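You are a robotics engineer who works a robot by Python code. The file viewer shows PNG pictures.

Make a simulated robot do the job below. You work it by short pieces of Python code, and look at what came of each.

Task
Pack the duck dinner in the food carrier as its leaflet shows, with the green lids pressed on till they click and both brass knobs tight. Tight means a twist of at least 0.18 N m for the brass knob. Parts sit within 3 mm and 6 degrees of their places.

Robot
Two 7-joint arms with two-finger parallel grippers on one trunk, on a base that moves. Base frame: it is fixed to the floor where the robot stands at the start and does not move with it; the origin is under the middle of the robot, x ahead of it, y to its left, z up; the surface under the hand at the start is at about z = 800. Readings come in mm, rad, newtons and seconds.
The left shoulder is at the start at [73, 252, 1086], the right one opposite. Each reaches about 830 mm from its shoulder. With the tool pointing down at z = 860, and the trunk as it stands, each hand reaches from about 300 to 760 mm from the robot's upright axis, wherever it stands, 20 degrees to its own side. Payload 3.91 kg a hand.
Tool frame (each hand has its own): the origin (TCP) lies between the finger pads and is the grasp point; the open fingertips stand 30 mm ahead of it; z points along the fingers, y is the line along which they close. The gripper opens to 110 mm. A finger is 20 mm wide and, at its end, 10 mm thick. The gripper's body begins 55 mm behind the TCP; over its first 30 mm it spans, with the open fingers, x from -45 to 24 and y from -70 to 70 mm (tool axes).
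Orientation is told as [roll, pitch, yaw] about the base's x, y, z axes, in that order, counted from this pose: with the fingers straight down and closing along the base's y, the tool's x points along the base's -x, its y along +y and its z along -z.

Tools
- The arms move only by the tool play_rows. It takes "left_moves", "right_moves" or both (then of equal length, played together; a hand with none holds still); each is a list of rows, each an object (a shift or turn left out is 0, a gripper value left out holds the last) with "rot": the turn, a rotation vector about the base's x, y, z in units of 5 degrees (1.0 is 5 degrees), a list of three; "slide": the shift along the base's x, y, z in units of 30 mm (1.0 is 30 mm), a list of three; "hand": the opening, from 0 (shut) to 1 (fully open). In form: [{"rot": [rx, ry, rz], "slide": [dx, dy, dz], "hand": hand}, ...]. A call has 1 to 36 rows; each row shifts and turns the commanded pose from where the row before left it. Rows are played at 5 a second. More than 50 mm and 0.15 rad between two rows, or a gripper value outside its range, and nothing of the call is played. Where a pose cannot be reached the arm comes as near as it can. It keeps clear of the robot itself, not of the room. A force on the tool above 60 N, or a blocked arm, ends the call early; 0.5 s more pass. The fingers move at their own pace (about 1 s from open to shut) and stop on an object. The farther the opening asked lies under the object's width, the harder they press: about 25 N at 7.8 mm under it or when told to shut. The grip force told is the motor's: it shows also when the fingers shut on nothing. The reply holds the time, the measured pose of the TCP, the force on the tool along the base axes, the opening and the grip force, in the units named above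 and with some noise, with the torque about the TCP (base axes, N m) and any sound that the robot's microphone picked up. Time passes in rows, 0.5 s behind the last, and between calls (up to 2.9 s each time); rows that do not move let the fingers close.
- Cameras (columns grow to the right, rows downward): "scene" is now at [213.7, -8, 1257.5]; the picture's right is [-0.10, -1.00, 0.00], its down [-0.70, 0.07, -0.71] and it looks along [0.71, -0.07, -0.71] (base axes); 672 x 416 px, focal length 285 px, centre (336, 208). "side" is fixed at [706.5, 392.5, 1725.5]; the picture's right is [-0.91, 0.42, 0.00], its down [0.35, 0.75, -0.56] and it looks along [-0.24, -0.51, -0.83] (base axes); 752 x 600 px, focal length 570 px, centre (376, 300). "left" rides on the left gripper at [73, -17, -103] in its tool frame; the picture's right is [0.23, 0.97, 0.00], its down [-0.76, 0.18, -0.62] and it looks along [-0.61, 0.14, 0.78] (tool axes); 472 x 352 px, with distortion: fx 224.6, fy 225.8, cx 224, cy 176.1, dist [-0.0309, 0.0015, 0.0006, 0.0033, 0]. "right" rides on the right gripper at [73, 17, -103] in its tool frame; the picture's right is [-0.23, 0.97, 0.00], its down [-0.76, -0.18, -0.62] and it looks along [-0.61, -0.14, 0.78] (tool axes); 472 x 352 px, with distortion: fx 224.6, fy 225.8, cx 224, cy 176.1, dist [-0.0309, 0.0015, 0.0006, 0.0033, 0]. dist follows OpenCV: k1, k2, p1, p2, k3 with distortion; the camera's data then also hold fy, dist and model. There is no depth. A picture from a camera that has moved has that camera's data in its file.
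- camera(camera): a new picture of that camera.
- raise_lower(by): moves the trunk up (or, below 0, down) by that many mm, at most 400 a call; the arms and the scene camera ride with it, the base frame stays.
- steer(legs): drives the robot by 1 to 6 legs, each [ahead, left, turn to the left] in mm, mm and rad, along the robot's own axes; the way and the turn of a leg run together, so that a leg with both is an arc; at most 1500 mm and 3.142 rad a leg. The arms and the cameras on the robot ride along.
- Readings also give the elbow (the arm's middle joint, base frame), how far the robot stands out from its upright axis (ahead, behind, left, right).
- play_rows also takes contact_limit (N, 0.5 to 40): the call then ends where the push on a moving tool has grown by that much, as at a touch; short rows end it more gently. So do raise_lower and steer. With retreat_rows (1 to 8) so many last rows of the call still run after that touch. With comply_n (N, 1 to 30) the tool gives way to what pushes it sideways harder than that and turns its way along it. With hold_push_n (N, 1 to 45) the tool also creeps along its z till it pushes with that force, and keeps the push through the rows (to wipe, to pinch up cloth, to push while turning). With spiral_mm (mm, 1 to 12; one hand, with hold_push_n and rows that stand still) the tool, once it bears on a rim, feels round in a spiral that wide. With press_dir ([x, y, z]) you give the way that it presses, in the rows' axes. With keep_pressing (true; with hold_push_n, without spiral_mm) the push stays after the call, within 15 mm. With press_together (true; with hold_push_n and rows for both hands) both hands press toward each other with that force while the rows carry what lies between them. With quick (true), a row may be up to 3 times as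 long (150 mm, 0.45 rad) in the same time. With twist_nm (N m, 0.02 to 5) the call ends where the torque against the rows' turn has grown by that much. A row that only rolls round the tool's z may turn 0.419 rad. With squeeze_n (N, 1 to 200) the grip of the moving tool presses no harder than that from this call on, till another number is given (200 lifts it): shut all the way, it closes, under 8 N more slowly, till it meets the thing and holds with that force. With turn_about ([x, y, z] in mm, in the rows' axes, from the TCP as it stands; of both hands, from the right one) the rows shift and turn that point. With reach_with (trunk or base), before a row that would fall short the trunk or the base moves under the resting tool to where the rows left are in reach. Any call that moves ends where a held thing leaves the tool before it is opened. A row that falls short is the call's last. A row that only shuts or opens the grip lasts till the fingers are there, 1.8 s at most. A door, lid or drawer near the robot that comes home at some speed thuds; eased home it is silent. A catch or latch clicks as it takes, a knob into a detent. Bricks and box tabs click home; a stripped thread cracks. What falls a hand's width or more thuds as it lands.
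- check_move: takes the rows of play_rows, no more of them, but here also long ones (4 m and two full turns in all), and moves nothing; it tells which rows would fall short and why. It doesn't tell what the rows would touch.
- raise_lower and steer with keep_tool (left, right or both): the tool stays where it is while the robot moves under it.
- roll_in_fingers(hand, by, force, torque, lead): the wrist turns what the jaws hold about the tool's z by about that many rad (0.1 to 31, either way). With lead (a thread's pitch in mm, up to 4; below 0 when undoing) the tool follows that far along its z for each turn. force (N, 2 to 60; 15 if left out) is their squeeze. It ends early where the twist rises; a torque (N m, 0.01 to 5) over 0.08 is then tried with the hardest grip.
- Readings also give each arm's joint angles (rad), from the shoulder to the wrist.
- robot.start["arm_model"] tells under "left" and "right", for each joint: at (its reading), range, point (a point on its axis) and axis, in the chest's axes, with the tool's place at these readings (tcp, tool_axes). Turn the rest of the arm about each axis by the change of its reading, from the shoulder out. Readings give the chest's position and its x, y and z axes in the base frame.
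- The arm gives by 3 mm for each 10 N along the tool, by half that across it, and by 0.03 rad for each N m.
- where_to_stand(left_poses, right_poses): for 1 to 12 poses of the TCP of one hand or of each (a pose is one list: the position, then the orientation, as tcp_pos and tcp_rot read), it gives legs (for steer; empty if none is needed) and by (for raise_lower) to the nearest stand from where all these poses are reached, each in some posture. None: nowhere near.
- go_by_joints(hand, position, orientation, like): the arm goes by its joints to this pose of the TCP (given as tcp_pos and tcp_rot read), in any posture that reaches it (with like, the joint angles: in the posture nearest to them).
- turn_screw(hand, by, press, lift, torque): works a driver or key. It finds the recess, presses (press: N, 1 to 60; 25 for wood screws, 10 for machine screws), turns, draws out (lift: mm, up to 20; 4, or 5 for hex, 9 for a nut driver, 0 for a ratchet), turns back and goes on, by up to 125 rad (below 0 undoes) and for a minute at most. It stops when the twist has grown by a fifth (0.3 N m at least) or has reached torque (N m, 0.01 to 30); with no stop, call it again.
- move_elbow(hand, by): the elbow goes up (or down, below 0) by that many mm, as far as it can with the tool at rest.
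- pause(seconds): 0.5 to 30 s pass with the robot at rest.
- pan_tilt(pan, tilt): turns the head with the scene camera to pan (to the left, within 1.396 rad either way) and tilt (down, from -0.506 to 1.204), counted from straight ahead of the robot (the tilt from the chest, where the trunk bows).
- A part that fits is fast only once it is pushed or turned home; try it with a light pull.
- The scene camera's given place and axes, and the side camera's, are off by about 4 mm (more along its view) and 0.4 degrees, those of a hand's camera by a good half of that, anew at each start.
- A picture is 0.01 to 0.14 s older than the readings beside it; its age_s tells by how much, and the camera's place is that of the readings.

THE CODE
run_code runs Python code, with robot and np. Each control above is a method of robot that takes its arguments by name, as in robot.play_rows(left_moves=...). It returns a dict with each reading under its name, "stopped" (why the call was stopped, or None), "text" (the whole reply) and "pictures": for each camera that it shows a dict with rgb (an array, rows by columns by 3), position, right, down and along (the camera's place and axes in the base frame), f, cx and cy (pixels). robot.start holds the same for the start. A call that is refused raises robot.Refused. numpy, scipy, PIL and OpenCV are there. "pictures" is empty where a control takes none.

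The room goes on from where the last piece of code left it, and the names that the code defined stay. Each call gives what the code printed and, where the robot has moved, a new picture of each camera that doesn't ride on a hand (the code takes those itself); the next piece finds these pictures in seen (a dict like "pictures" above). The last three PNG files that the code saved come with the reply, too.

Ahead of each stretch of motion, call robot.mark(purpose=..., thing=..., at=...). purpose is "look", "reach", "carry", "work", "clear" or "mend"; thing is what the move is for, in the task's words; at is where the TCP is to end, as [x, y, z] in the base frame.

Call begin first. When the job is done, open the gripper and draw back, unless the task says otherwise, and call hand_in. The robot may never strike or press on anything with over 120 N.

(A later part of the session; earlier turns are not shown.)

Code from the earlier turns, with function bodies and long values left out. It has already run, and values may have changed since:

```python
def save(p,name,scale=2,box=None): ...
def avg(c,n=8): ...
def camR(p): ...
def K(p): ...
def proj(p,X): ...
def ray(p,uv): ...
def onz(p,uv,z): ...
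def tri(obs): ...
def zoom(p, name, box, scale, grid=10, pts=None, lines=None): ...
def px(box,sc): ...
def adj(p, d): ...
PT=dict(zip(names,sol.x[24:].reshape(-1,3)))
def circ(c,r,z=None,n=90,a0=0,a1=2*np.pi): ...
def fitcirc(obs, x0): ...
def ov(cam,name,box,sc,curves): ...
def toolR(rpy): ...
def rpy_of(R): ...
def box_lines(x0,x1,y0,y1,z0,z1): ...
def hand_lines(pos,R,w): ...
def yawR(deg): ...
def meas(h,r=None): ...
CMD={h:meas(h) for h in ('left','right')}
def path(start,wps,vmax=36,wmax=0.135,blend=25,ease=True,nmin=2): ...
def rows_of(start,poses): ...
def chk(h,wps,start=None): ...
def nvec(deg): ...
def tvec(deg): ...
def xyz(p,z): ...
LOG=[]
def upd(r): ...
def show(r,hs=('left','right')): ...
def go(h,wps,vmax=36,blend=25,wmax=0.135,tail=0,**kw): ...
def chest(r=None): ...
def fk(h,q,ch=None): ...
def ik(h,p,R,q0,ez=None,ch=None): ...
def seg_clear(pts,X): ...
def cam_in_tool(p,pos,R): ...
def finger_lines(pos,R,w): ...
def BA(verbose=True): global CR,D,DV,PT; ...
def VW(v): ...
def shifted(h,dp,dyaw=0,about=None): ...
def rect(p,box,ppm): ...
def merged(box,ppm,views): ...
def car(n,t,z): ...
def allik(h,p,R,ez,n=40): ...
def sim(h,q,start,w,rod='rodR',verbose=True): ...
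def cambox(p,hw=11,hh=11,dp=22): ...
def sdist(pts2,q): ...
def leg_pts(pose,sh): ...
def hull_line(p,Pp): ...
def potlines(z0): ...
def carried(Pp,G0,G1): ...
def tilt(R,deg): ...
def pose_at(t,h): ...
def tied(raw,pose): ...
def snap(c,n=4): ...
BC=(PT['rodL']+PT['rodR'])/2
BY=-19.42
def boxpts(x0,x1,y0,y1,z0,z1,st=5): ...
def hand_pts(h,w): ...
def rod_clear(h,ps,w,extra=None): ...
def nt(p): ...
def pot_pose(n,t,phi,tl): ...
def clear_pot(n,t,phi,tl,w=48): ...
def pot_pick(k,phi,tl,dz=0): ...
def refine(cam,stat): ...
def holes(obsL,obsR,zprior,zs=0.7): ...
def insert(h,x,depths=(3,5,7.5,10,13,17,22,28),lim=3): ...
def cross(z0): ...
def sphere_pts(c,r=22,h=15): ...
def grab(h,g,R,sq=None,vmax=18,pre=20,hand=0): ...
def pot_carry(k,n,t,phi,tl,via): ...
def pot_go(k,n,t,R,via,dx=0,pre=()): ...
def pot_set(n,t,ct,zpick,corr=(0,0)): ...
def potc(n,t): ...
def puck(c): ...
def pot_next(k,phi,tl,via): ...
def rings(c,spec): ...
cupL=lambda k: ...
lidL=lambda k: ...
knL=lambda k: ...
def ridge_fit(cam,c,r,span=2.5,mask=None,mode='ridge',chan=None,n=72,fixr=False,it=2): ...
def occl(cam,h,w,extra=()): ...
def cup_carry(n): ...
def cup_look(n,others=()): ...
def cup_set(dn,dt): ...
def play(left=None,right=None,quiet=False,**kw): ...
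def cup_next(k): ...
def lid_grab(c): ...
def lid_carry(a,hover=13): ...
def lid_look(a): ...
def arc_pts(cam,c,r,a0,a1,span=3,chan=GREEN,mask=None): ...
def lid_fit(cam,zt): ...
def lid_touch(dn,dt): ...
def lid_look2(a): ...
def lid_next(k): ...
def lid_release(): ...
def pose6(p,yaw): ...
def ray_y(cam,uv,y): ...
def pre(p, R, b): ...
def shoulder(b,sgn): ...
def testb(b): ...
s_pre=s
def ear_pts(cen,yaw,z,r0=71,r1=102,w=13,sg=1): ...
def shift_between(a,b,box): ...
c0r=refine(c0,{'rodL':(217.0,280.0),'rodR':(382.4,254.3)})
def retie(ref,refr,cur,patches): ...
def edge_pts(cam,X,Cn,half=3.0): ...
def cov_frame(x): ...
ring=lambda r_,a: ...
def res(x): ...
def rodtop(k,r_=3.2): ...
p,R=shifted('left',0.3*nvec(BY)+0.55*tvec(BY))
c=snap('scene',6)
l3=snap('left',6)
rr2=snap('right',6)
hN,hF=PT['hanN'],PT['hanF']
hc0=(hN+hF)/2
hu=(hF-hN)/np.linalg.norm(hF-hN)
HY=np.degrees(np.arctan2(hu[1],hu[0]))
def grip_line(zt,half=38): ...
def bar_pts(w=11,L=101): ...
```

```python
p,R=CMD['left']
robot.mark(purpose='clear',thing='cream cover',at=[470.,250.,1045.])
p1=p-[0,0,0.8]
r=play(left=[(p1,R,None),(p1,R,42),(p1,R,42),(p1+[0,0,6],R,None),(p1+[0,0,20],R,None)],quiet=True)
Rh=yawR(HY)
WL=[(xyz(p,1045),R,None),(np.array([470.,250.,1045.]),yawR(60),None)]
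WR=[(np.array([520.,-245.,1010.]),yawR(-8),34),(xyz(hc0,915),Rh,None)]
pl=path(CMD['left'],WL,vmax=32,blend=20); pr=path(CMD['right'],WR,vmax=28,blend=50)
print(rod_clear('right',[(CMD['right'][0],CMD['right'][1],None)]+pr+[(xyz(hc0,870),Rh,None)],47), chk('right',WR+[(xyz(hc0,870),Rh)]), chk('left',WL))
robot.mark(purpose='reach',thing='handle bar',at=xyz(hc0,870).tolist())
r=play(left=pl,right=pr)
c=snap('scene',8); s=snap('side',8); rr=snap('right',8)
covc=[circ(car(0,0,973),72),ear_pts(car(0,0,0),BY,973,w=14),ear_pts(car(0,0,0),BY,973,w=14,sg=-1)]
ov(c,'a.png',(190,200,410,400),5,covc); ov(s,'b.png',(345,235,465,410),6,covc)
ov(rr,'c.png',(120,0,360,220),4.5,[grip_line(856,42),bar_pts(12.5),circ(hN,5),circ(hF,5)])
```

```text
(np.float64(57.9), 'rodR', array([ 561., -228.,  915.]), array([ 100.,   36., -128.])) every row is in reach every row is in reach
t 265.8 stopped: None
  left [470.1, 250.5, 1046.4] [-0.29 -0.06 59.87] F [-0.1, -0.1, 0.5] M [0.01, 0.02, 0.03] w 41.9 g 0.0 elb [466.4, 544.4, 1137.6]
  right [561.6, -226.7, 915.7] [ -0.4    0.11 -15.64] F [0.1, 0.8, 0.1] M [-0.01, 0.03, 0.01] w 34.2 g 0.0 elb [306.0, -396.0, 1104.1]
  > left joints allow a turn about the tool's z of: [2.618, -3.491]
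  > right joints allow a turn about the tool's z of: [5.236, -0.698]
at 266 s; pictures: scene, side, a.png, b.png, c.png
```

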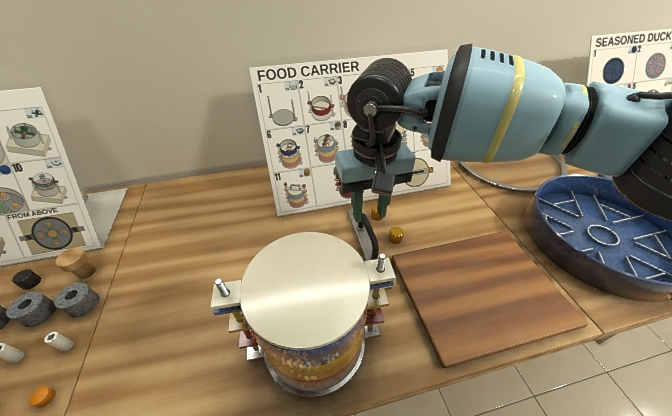

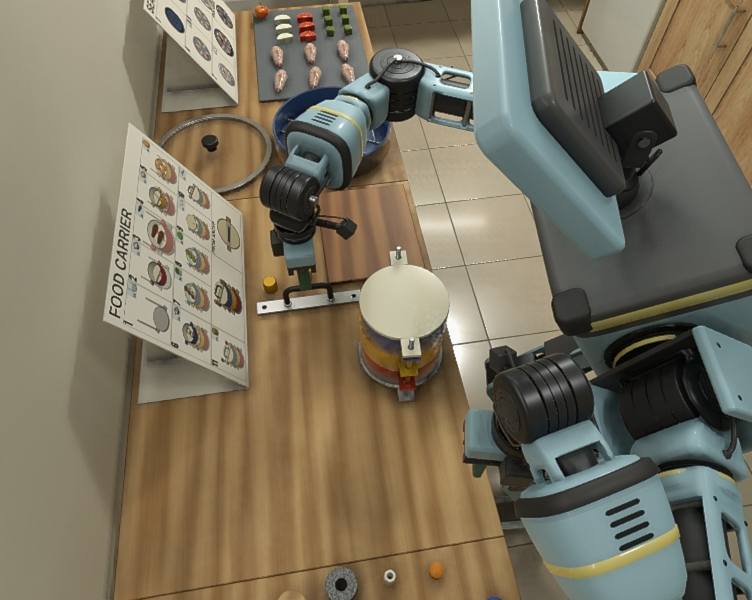

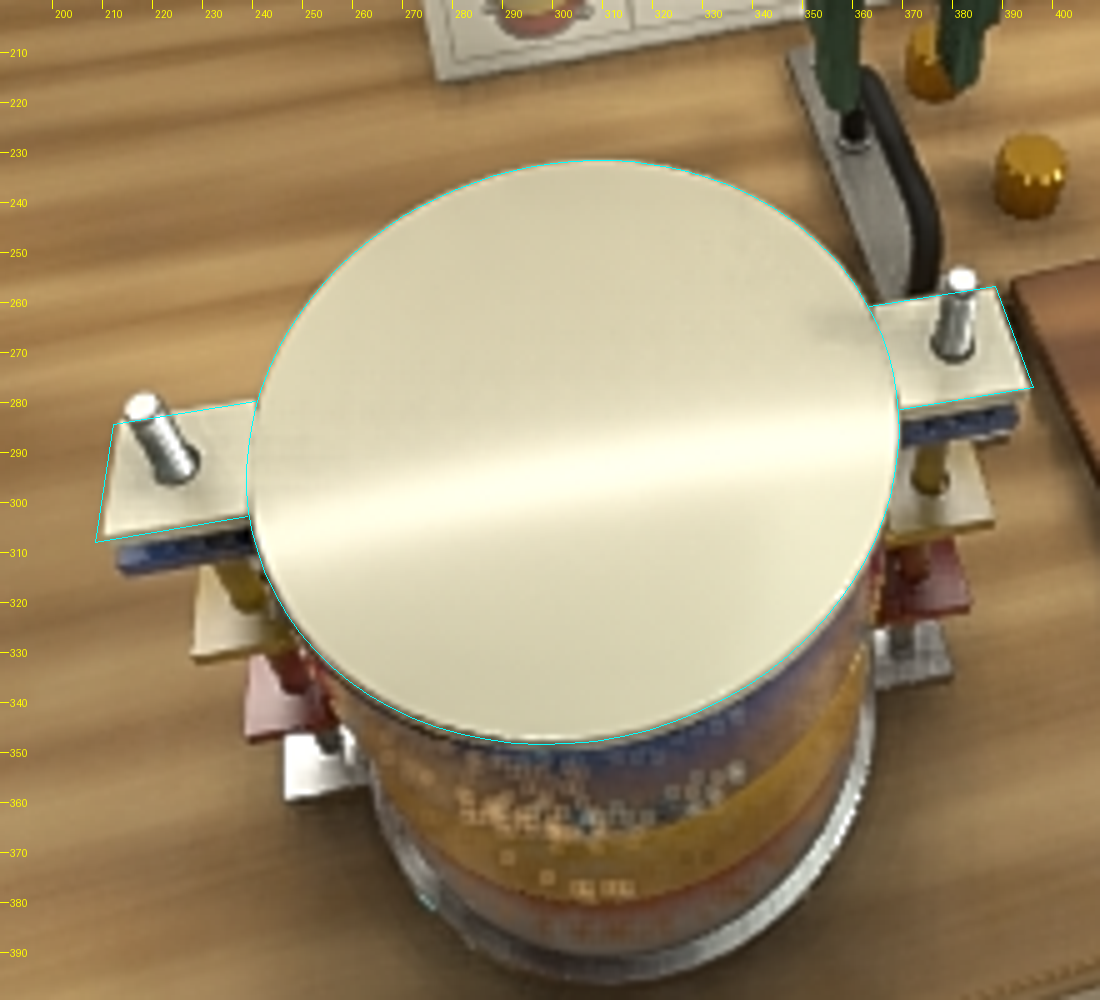

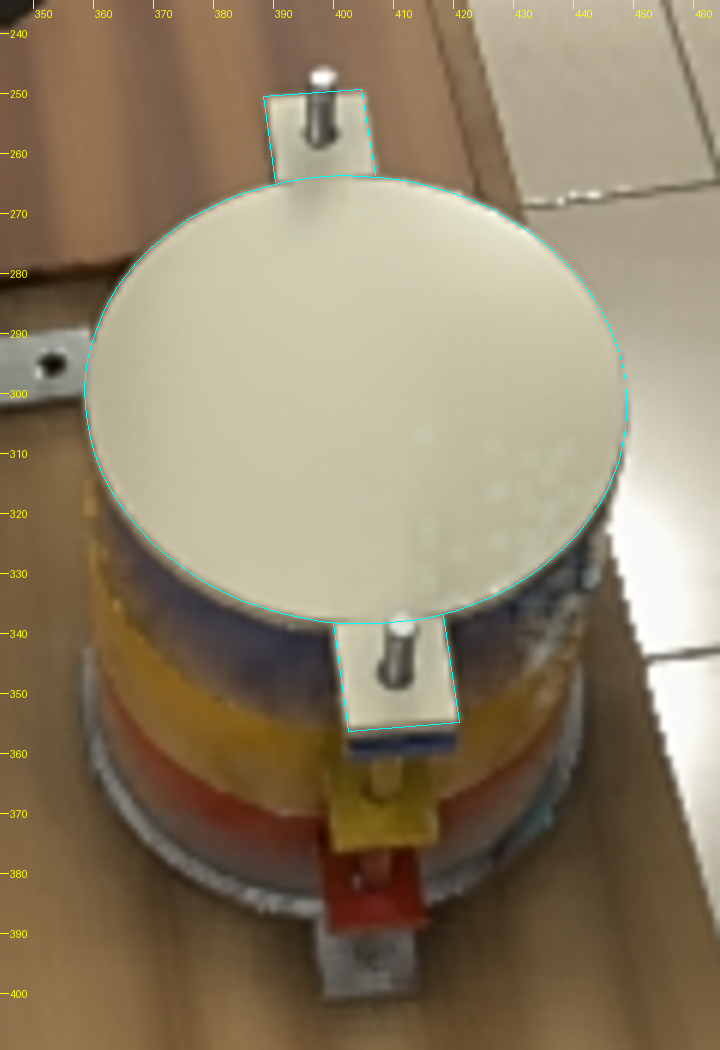

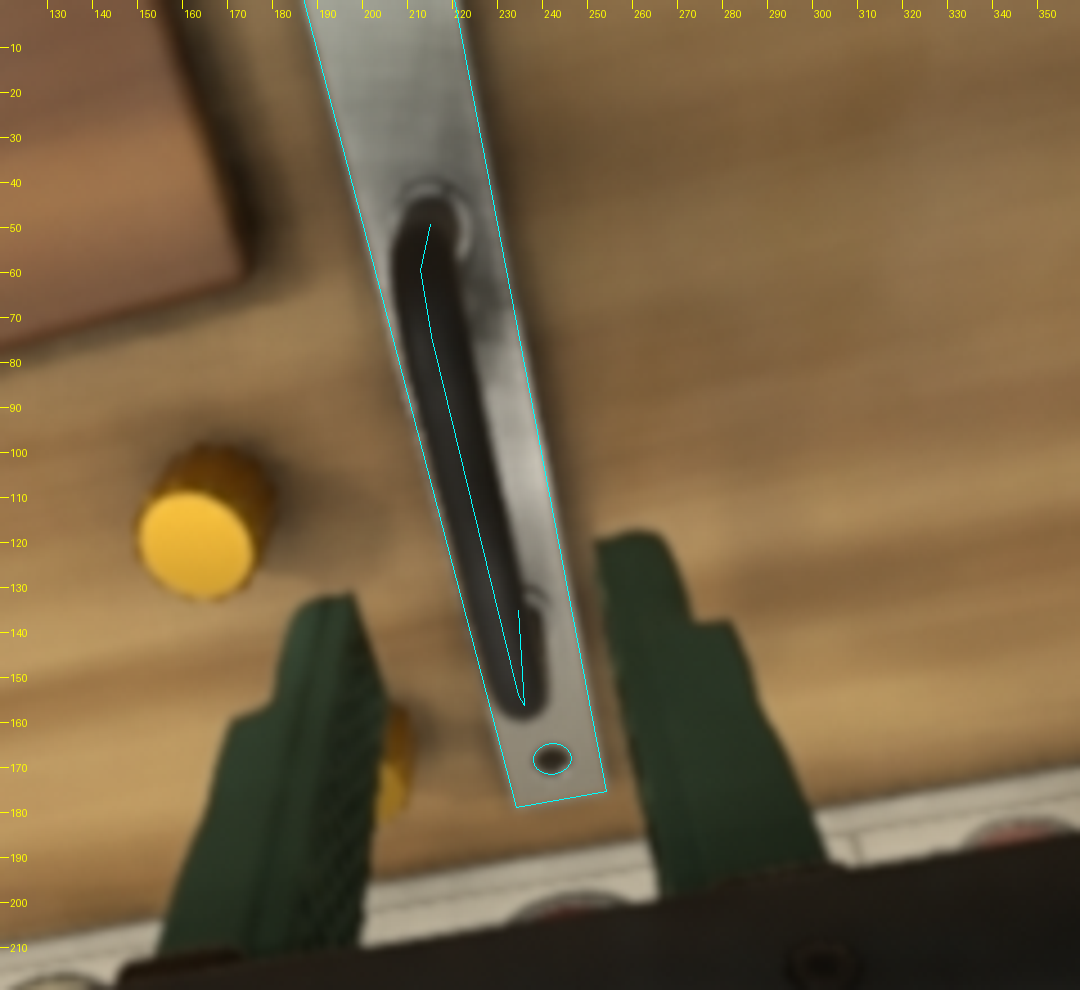

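```python
cK=snap('scene',8); sK=s; rK=rr
cKr=cK
g=xyz(hc0,868)
robot.mark(purpose='reach',thing='handle bar',at=g.tolist())
r=grab('right',g,Rh,sq=200,vmax=16,pre=18)
G0=meas('right'); r0=snap('right',8); s=snap('side',6)
ov(r0,'a.png',(120,0,360,240),4,[grip_line(856,42),bar_pts(12.5),circ(hN,5),circ(hF,5)])
ov(s,'b.png',(250,255,370,325),10,[bar_pts(12.5),circ(hN,5),circ(hF,5)])
zoom(cK,'c.png',(200,240,400,310),6,pts=proj(cK,[PT['rodL'],PT['rodR']]))
print(proj(cK,[PT['rodL'],PT['rodR']]),proj(sK,[PT['rodL'],PT['rodR']]))
```

```text
t 267.8 stopped: None
  right [560.9, -228.2, 867.0] [ -0.4    0.23 -15.64] F [-0.6, -0.2, 0.0] M [0.0, -0.01, 0.0] w 11.2 g 24.8 elb [302.4, -398.6, 1080.3]
  > left_mean force: [0.05, -0.1, -0.3]
  > right_mean force: [0.14, -0.2, 0.04]
  > right joints allow a turn about the tool's z of: [5.061, -0.698]
[[217.93 281.55]
 [382.14 256.05]] [[411.5  338.75]
 [398.14 247.55]]
at 268 s; pictures: scene, side, a.png, b.png, c.png
```

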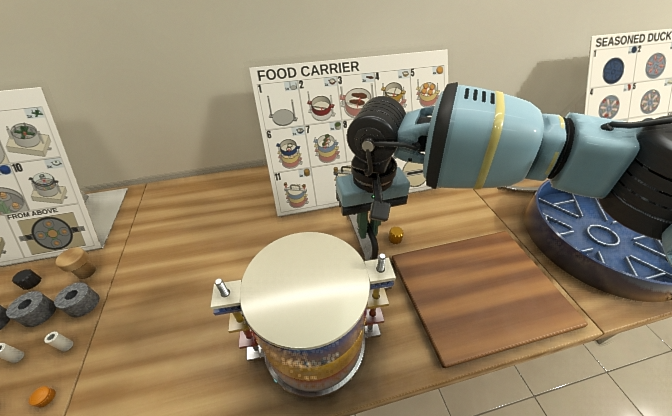

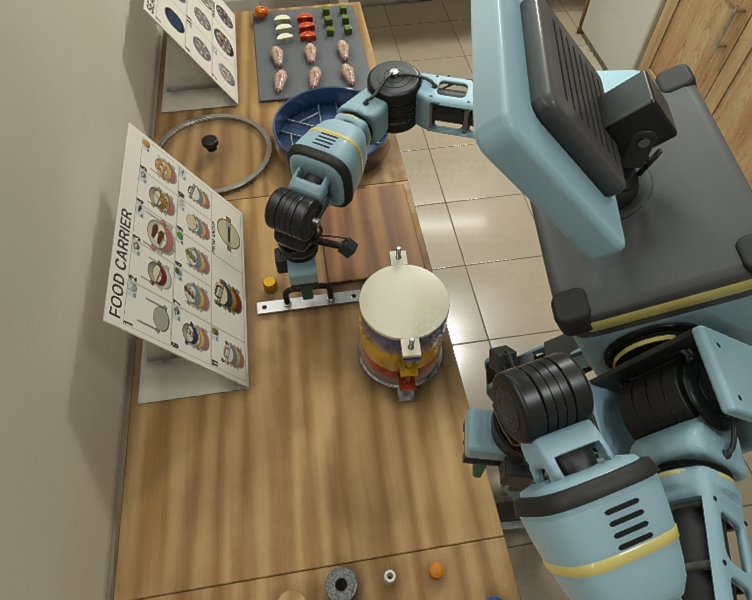

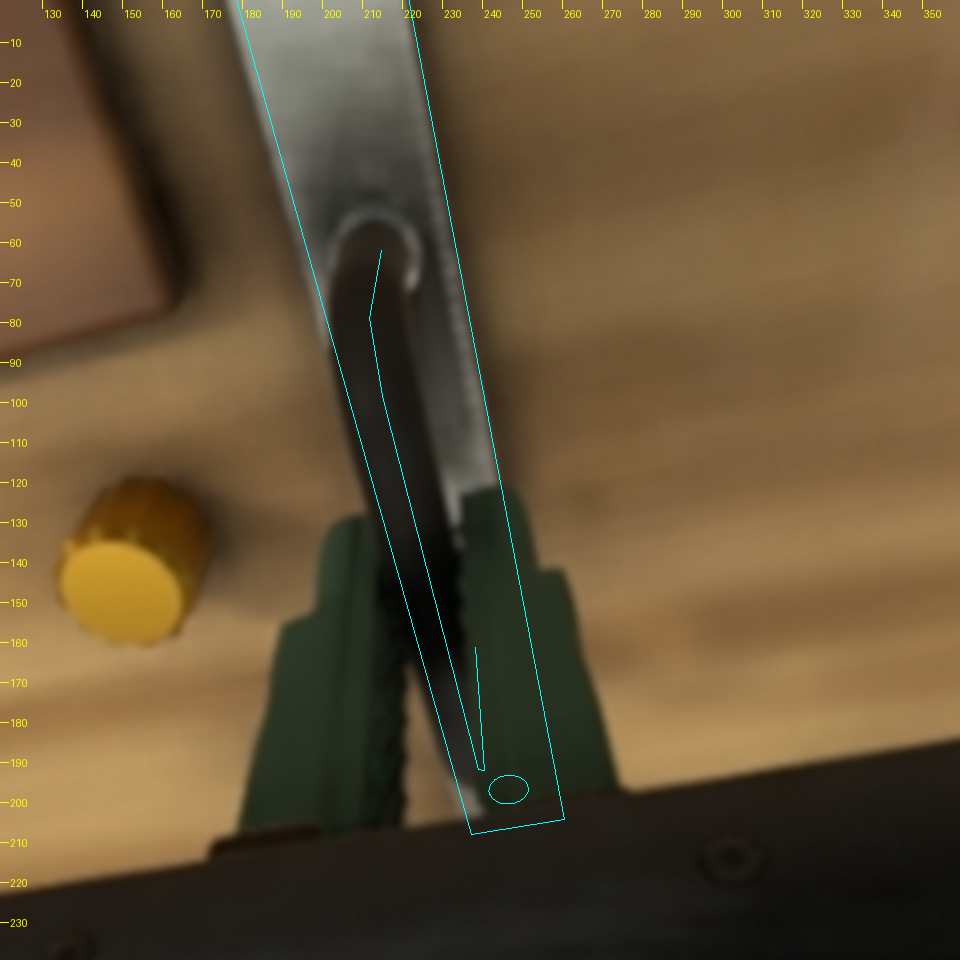

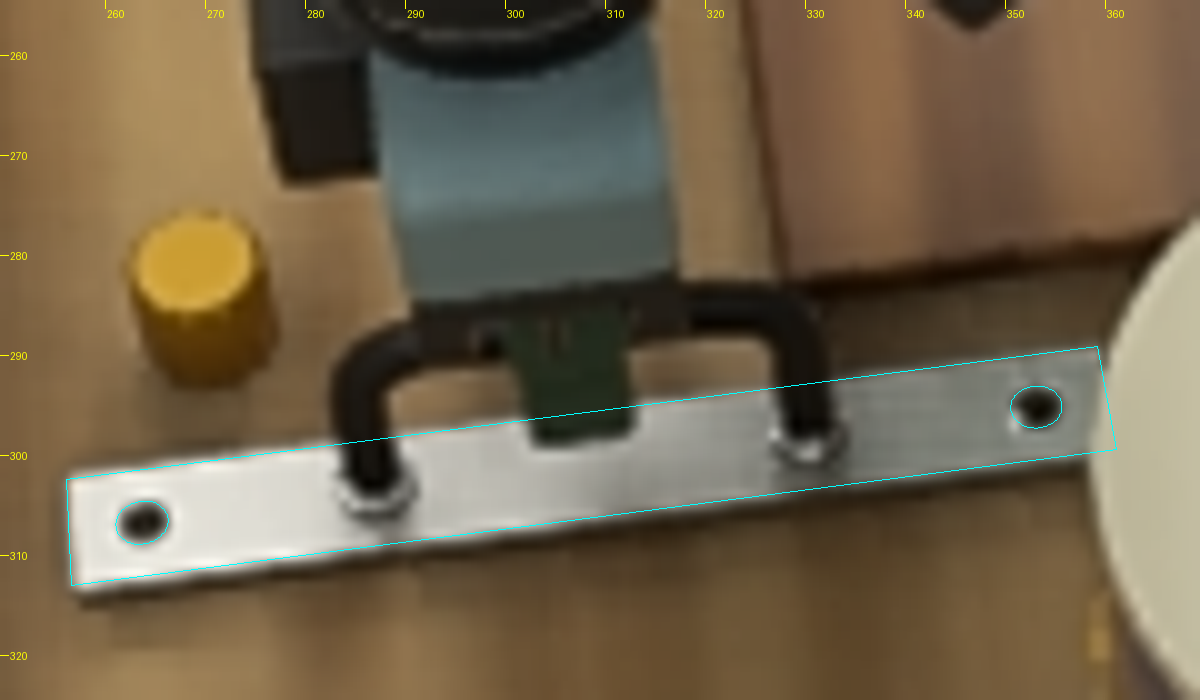

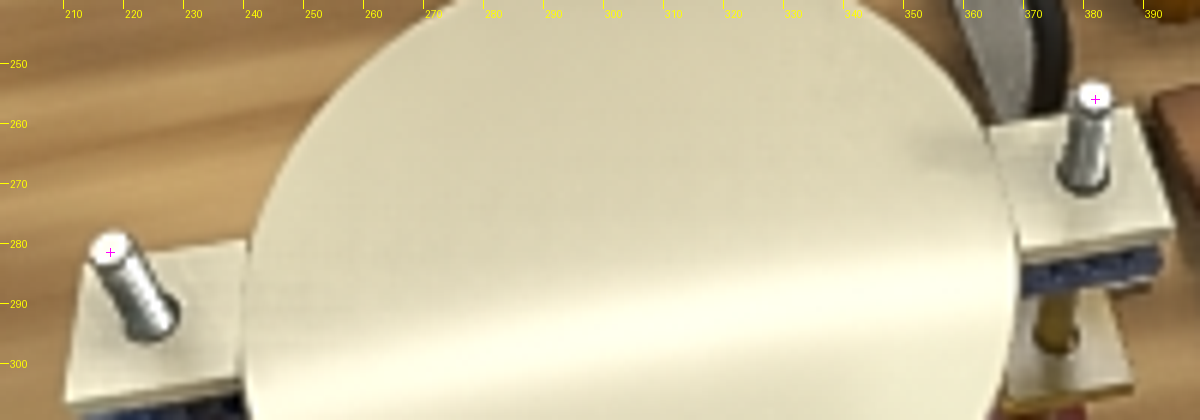

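```python
p,R=CMD['right']; Rh2=yawR(BY-90)
W=[(xyz(p,905),R,None),(np.array([548.,-205.,1040.]),yawR(-55),None),(car(60,-50,1092),yawR(-95),None),(car(0,0,1090),Rh2,None),(car(0,0,1072.5),Rh2,None)]
ps=path(CMD['right'],W,vmax=32,blend=45)
barl=np.array([[a,b_,z_] for a in np.arange(-102,103,6) for b_ in (-13,13) for z_ in (60,68)])
def stack_clear(X):
    d=X[:,:2]-np.array(BC[:2]); rr_=np.hypot(d[:,0],d[:,1]); n_=d@nvec(BY)[:2]; t_=d@tvec(BY)[:2]
    a=np.hypot(np.maximum(rr_-76,0),np.maximum(X[:,2]-973,0))
    e=np.sqrt(np.maximum(abs(n_)-14,0)**2+np.maximum(abs(t_)-102,0)**2+np.maximum(X[:,2]-973,0)**2)
    ro=np.hypot(np.maximum(np.hypot(n_,abs(t_)-87)-4,0),np.maximum(X[:,2]-998,0))
    return np.minimum(np.minimum(a,e),ro).min()
print([round(stack_clear(q+barl@Q.T)) for q,Q,_ in ps], len(ps)); t=chk('right',W); print(t)
if t.startswith('every'):
    robot.mark(purpose='carry',thing='handle bar',at=car(0,0,1041).tolist())
    r=play(right=ps+[ps[-1]]*2)
    c=snap('scene',10); s=snap('side',10); r1=snap('right',6)
    zoom(c,'a.png',(190,220,410,320),6,pts=proj(c,[xyz(PT['rodL'],1012),xyz(PT['rodR'],1012)]))
    zoom(s,'b.png',(350,220,460,370),6,pts=proj(s,[xyz(PT['rodL'],1012),xyz(PT['rodR'],1012)]))
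    zoom(r1,'c.png',(120,0,360,240),3.5)
```

```text
[50, 50, 46, 31, 19, 9, 1, 0, 12, 23, 33, 43, 39, 28, 22, 18, 11] 17
every row is in reach
t 271.7 stopped: None
  right [450.6, -56.1, 1073.5] [   1.09    0.06 -109.84] F [7.0, -3.6, -1.2] M [-0.25, -0.65, -0.13] w 13.9 g 24.8 elb [308.9, -331.2, 1234.6]
  > left_mean force: [-0.09, -0.06, 0.04]
  > right_mean force: [7.6, -3.85, -0.78]
  > right joints allow a turn about the tool's z of: [3.316, -2.967]
at 272 s; pictures: scene, side, a.png, b.png, c.png
```

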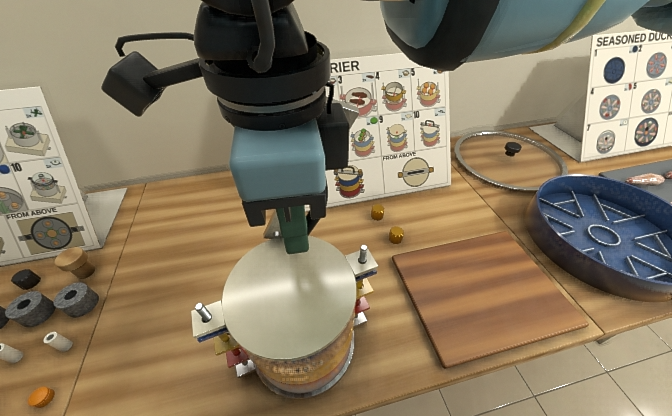

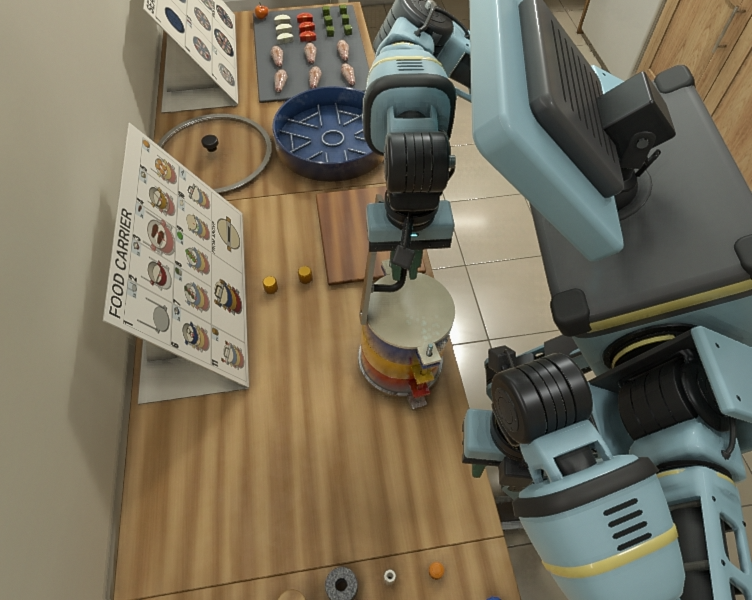

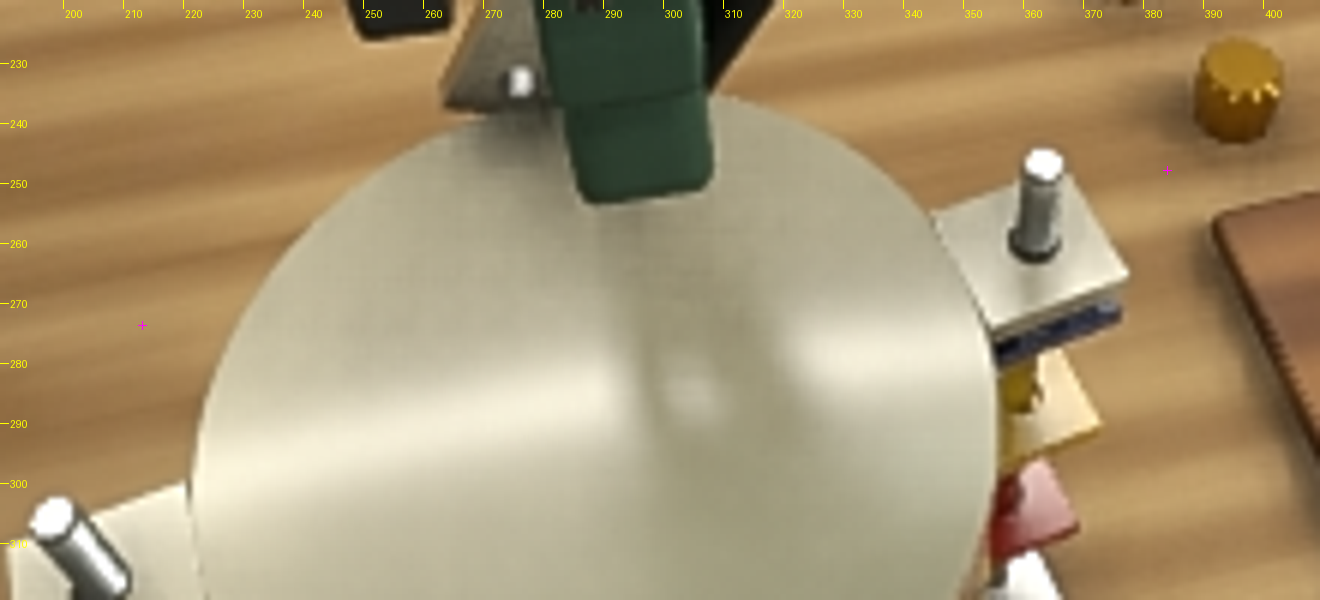

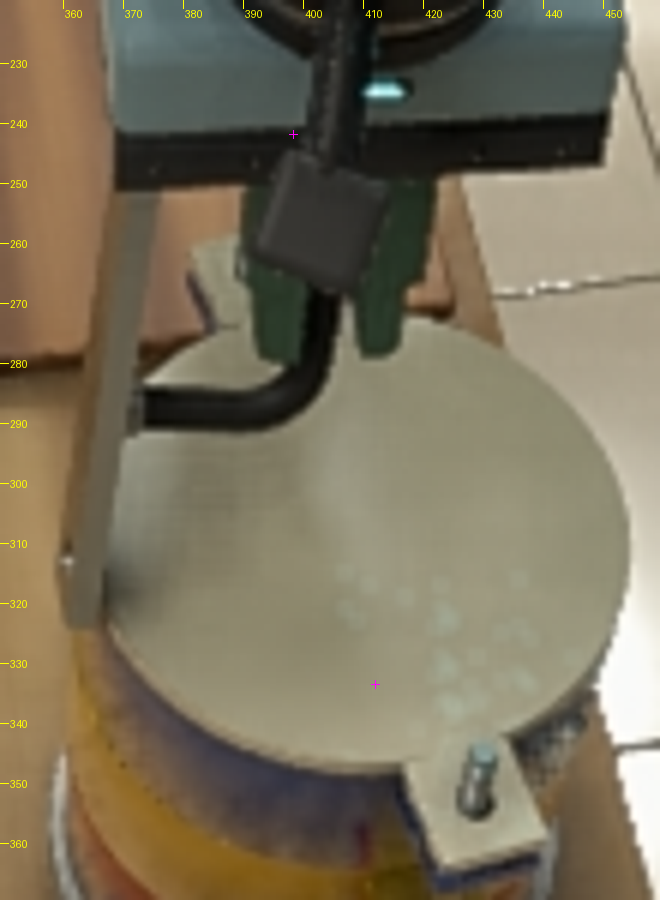

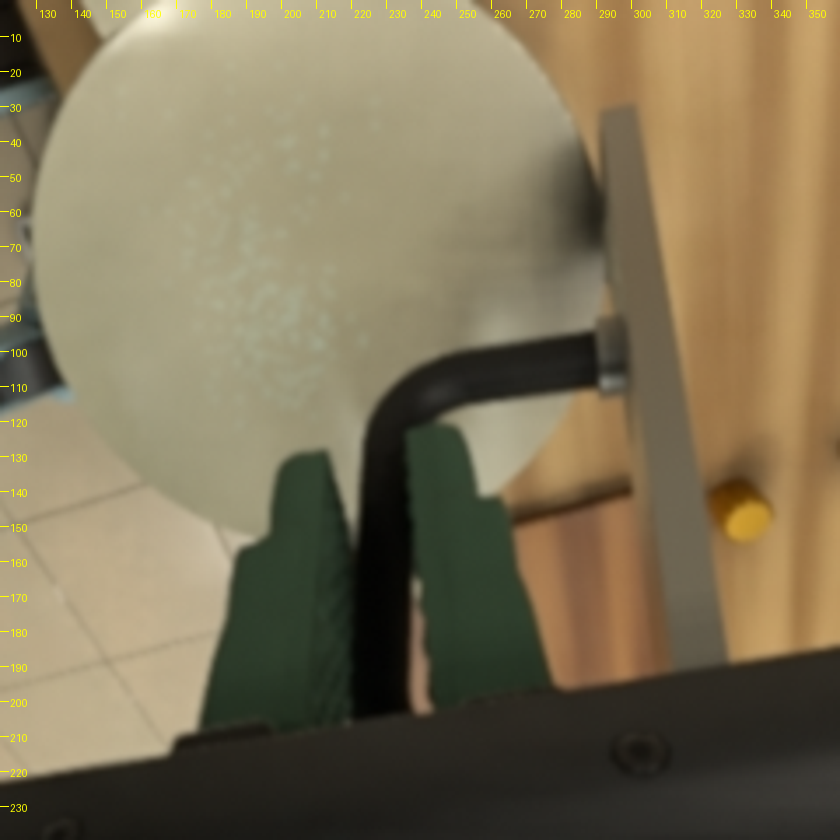

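```python
l=snap('left',6)
zoom(c,'a.png',(170,150,410,410),4.5,pts=proj(c,[PT['rodL'],PT['rodR']]))
zoom(s,'b.png',(335,190,475,420),5,pts=proj(s,[PT['rodL'],PT['rodR']]))
zoom(r1,'c.png',(0,0,472,260),2.6,grid=20)
print(LOG[-1])
```

```text
time_s: 271.7
left_tcp_pos: [470.0, 251.2, 1044.7]
left_tcp_rot: [-0.004, -0.002, 1.047]
left_contact_force: [0.1, 0.2, -1.0]
left_mean force: [-0.09, -0.06, 0.04]
left_moment: [-0.01, -0.03, 0.02]
left_width: 41.9
left_grip_force: 0.0
left_joint angles: [2.649, 1.351, -1.478, 2.498, -0.995, 1.833, -0.452]
left_elbow: [463.5, 543.7, 1138.4]
right_tcp_pos: [450.6, -56.1, 1073.5]
right_tcp_rot: [0.019, 0.001, -1.917]
right_contact_force: [7.0, -3.6, -1.2]
right_mean force: [7.6, -3.85, -0.78]
right_moment: [-0.25, -0.65, -0.13]
right_width: 13.9
right_grip_force: 24.8
right_joint angles: [2.576, 0.211, -1.511, 1.799, -1.11, 1.611, -0.026]
right_elbow: [308.9, -331.2, 1234.6]
right joints allow a turn about the tool's z of: [3.316, -2.967]
trunk travel left (down, up): [-350.0, 164.0]
robot x, y, heading: [94.7, 84.3, -0.414]
stands out: [454.0, 306.0, 635.0, 344.0]
chest position: [143.1, 63.6, 1095.8]
chest axes: [[0.7863, -0.345, -0.5126], [0.4018, 0.9157, 0.0], [0.4694, -0.2059, 0.8586]]
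head pan, tilt: [-0.098, 0.784]
at 272 s; pictures: a.png, b.png, c.png
```

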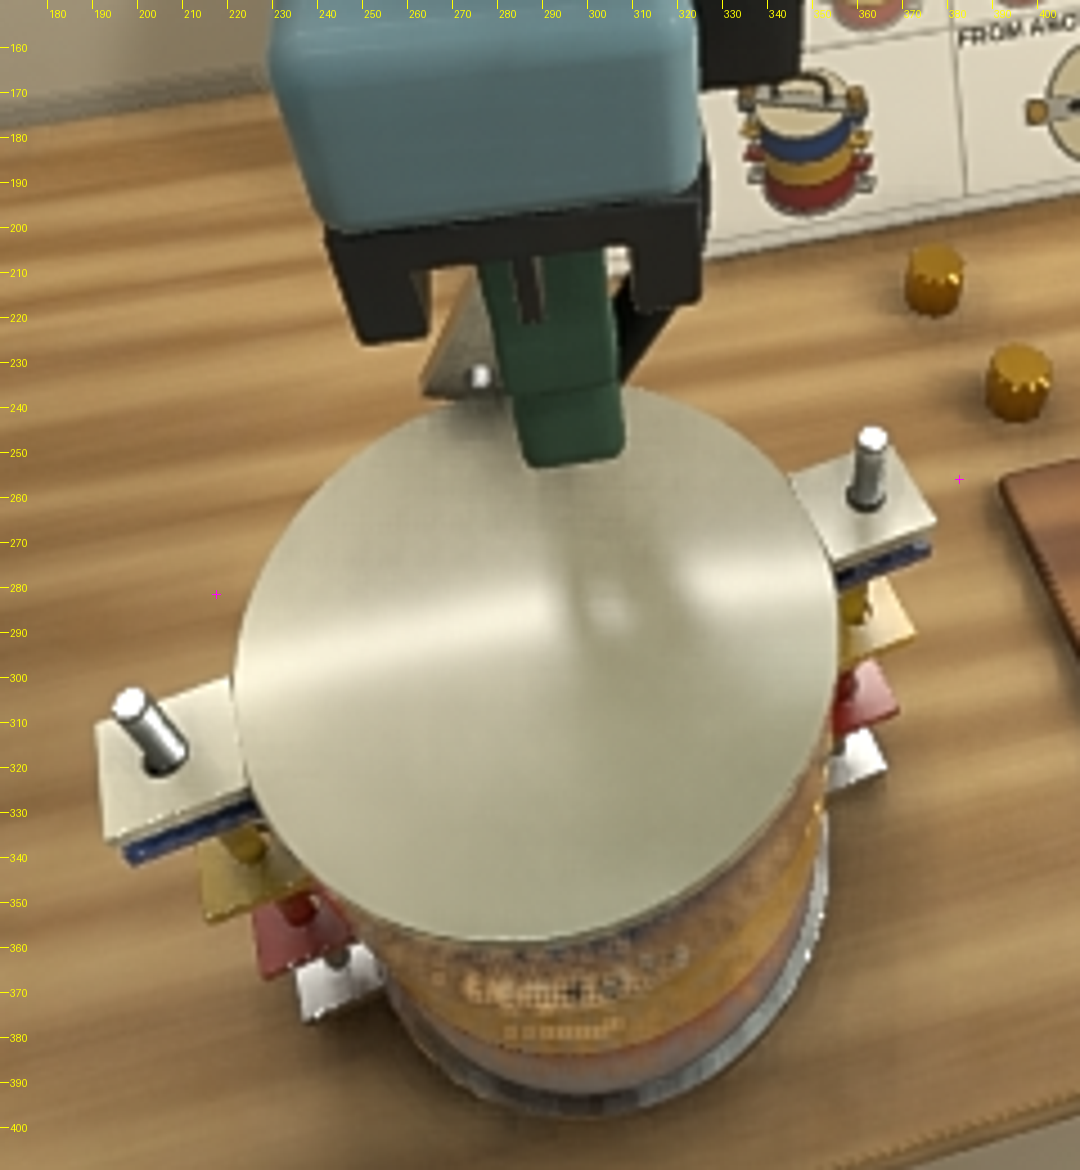

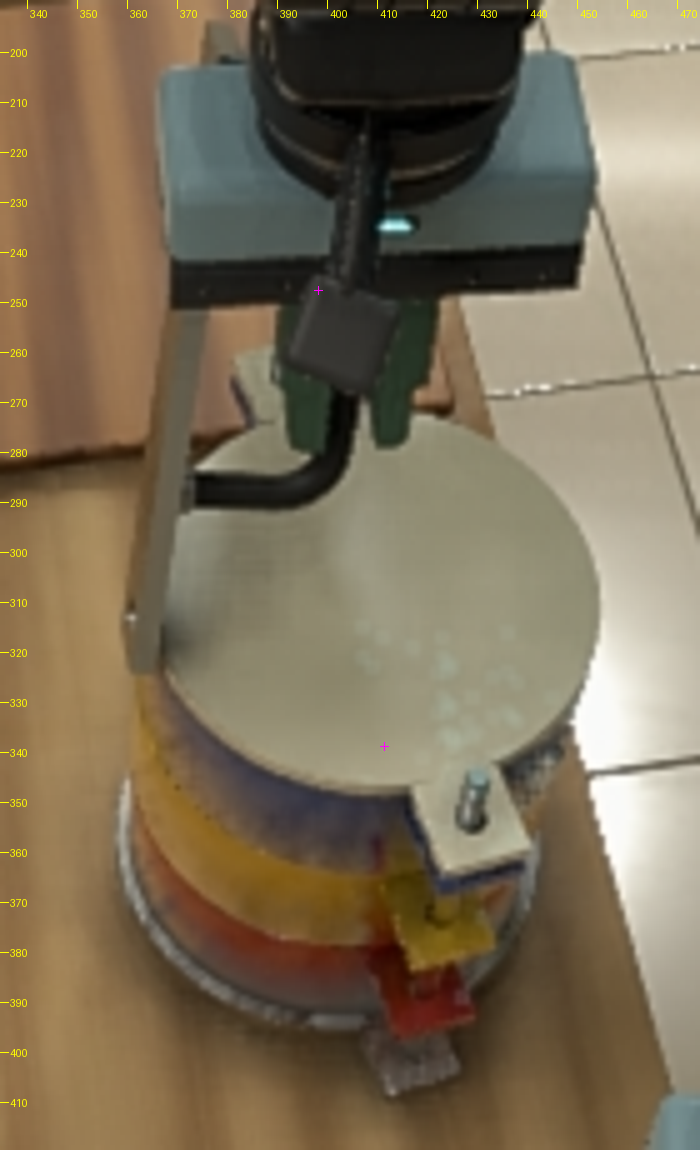

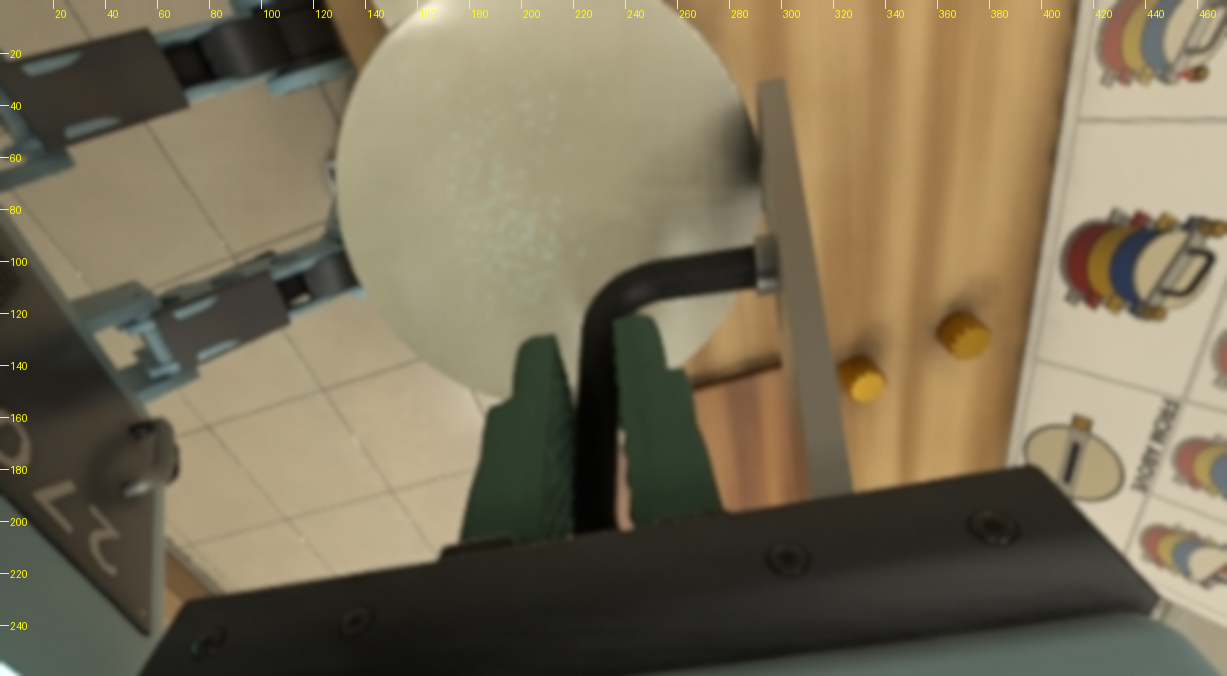

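```python
tL=tri([(c,(198.3,305.6)),(s,(429.8,345.3))]); print('rodL',tL)
print('rodR on 997',onz(c,[(363.3,246.8)],997.4),'rodL on 997',onz(c,[(198.3,305.6)],997.4),onz(s,[(429.8,345.3)],997.4))
print('stand ears now',onz(c,[(244.5,362),(355.5,315)],812),'before',onz(cK,[(255.5,348.5),(370,328.5)],812))
```

```text
rodL (array([458.25,  48.2 , 999.52]), [[-0.1, 0.2], [-0.1, -0.1]])
rodR on 997 [[ 440.06 -126.65  997.4 ]] rodL on 997 [[459.84  48.5  997.4 ]] [[457.45  47.36 997.4 ]]
stand ears now [[ 466.17   45.97  812.  ]
 [ 446.11 -128.76  812.  ]] before [[ 475.89   26.62  812.  ]
 [ 416.49 -136.99  812.  ]]
at 272 s; pictures: none, as the robot has not moved
```

```python
p,R=CMD['right']; u=np.array([0.93,-0.367,0])
robot.mark(purpose='mend',thing='handle bar',at=(p+40*u).tolist())
ds=[1,2.5,4,5.5,7,8.3,9.5,10.7,12,13.3,14.6,16,18,21,26,33,38,40,40,40]
r=play(right=[(p+d_*u,R,None) for d_ in ds])
c=snap('scene',10); s=snap('side',10); r1=snap('right',8); G1=meas('right')
zoom(c,'a.png',(170,150,410,410),4.5)
zoom(s,'b.png',(315,180,475,420),5)
zoom(r1,'c.png',(120,0,380,240),4.5)
```

```text
t 275.9 stopped: None
  right [485.2, -69.5, 1073.1] [  -0.46    0.23 -109.26] F [-0.3, -0.2, -2.0] M [0.01, 0.06, 0.01] w 11.4 g 24.8 elb [316.0, -326.4, 1228.6]
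  > left_mean force: [-0.5, 0.09, -0.48]
  > right_mean force: [0.58, -0.23, -1.38]
  > right joints allow a turn about the tool's z of: [3.316, -2.967]
at 276 s; pictures: scene, side, a.png, b.png, c.png
```

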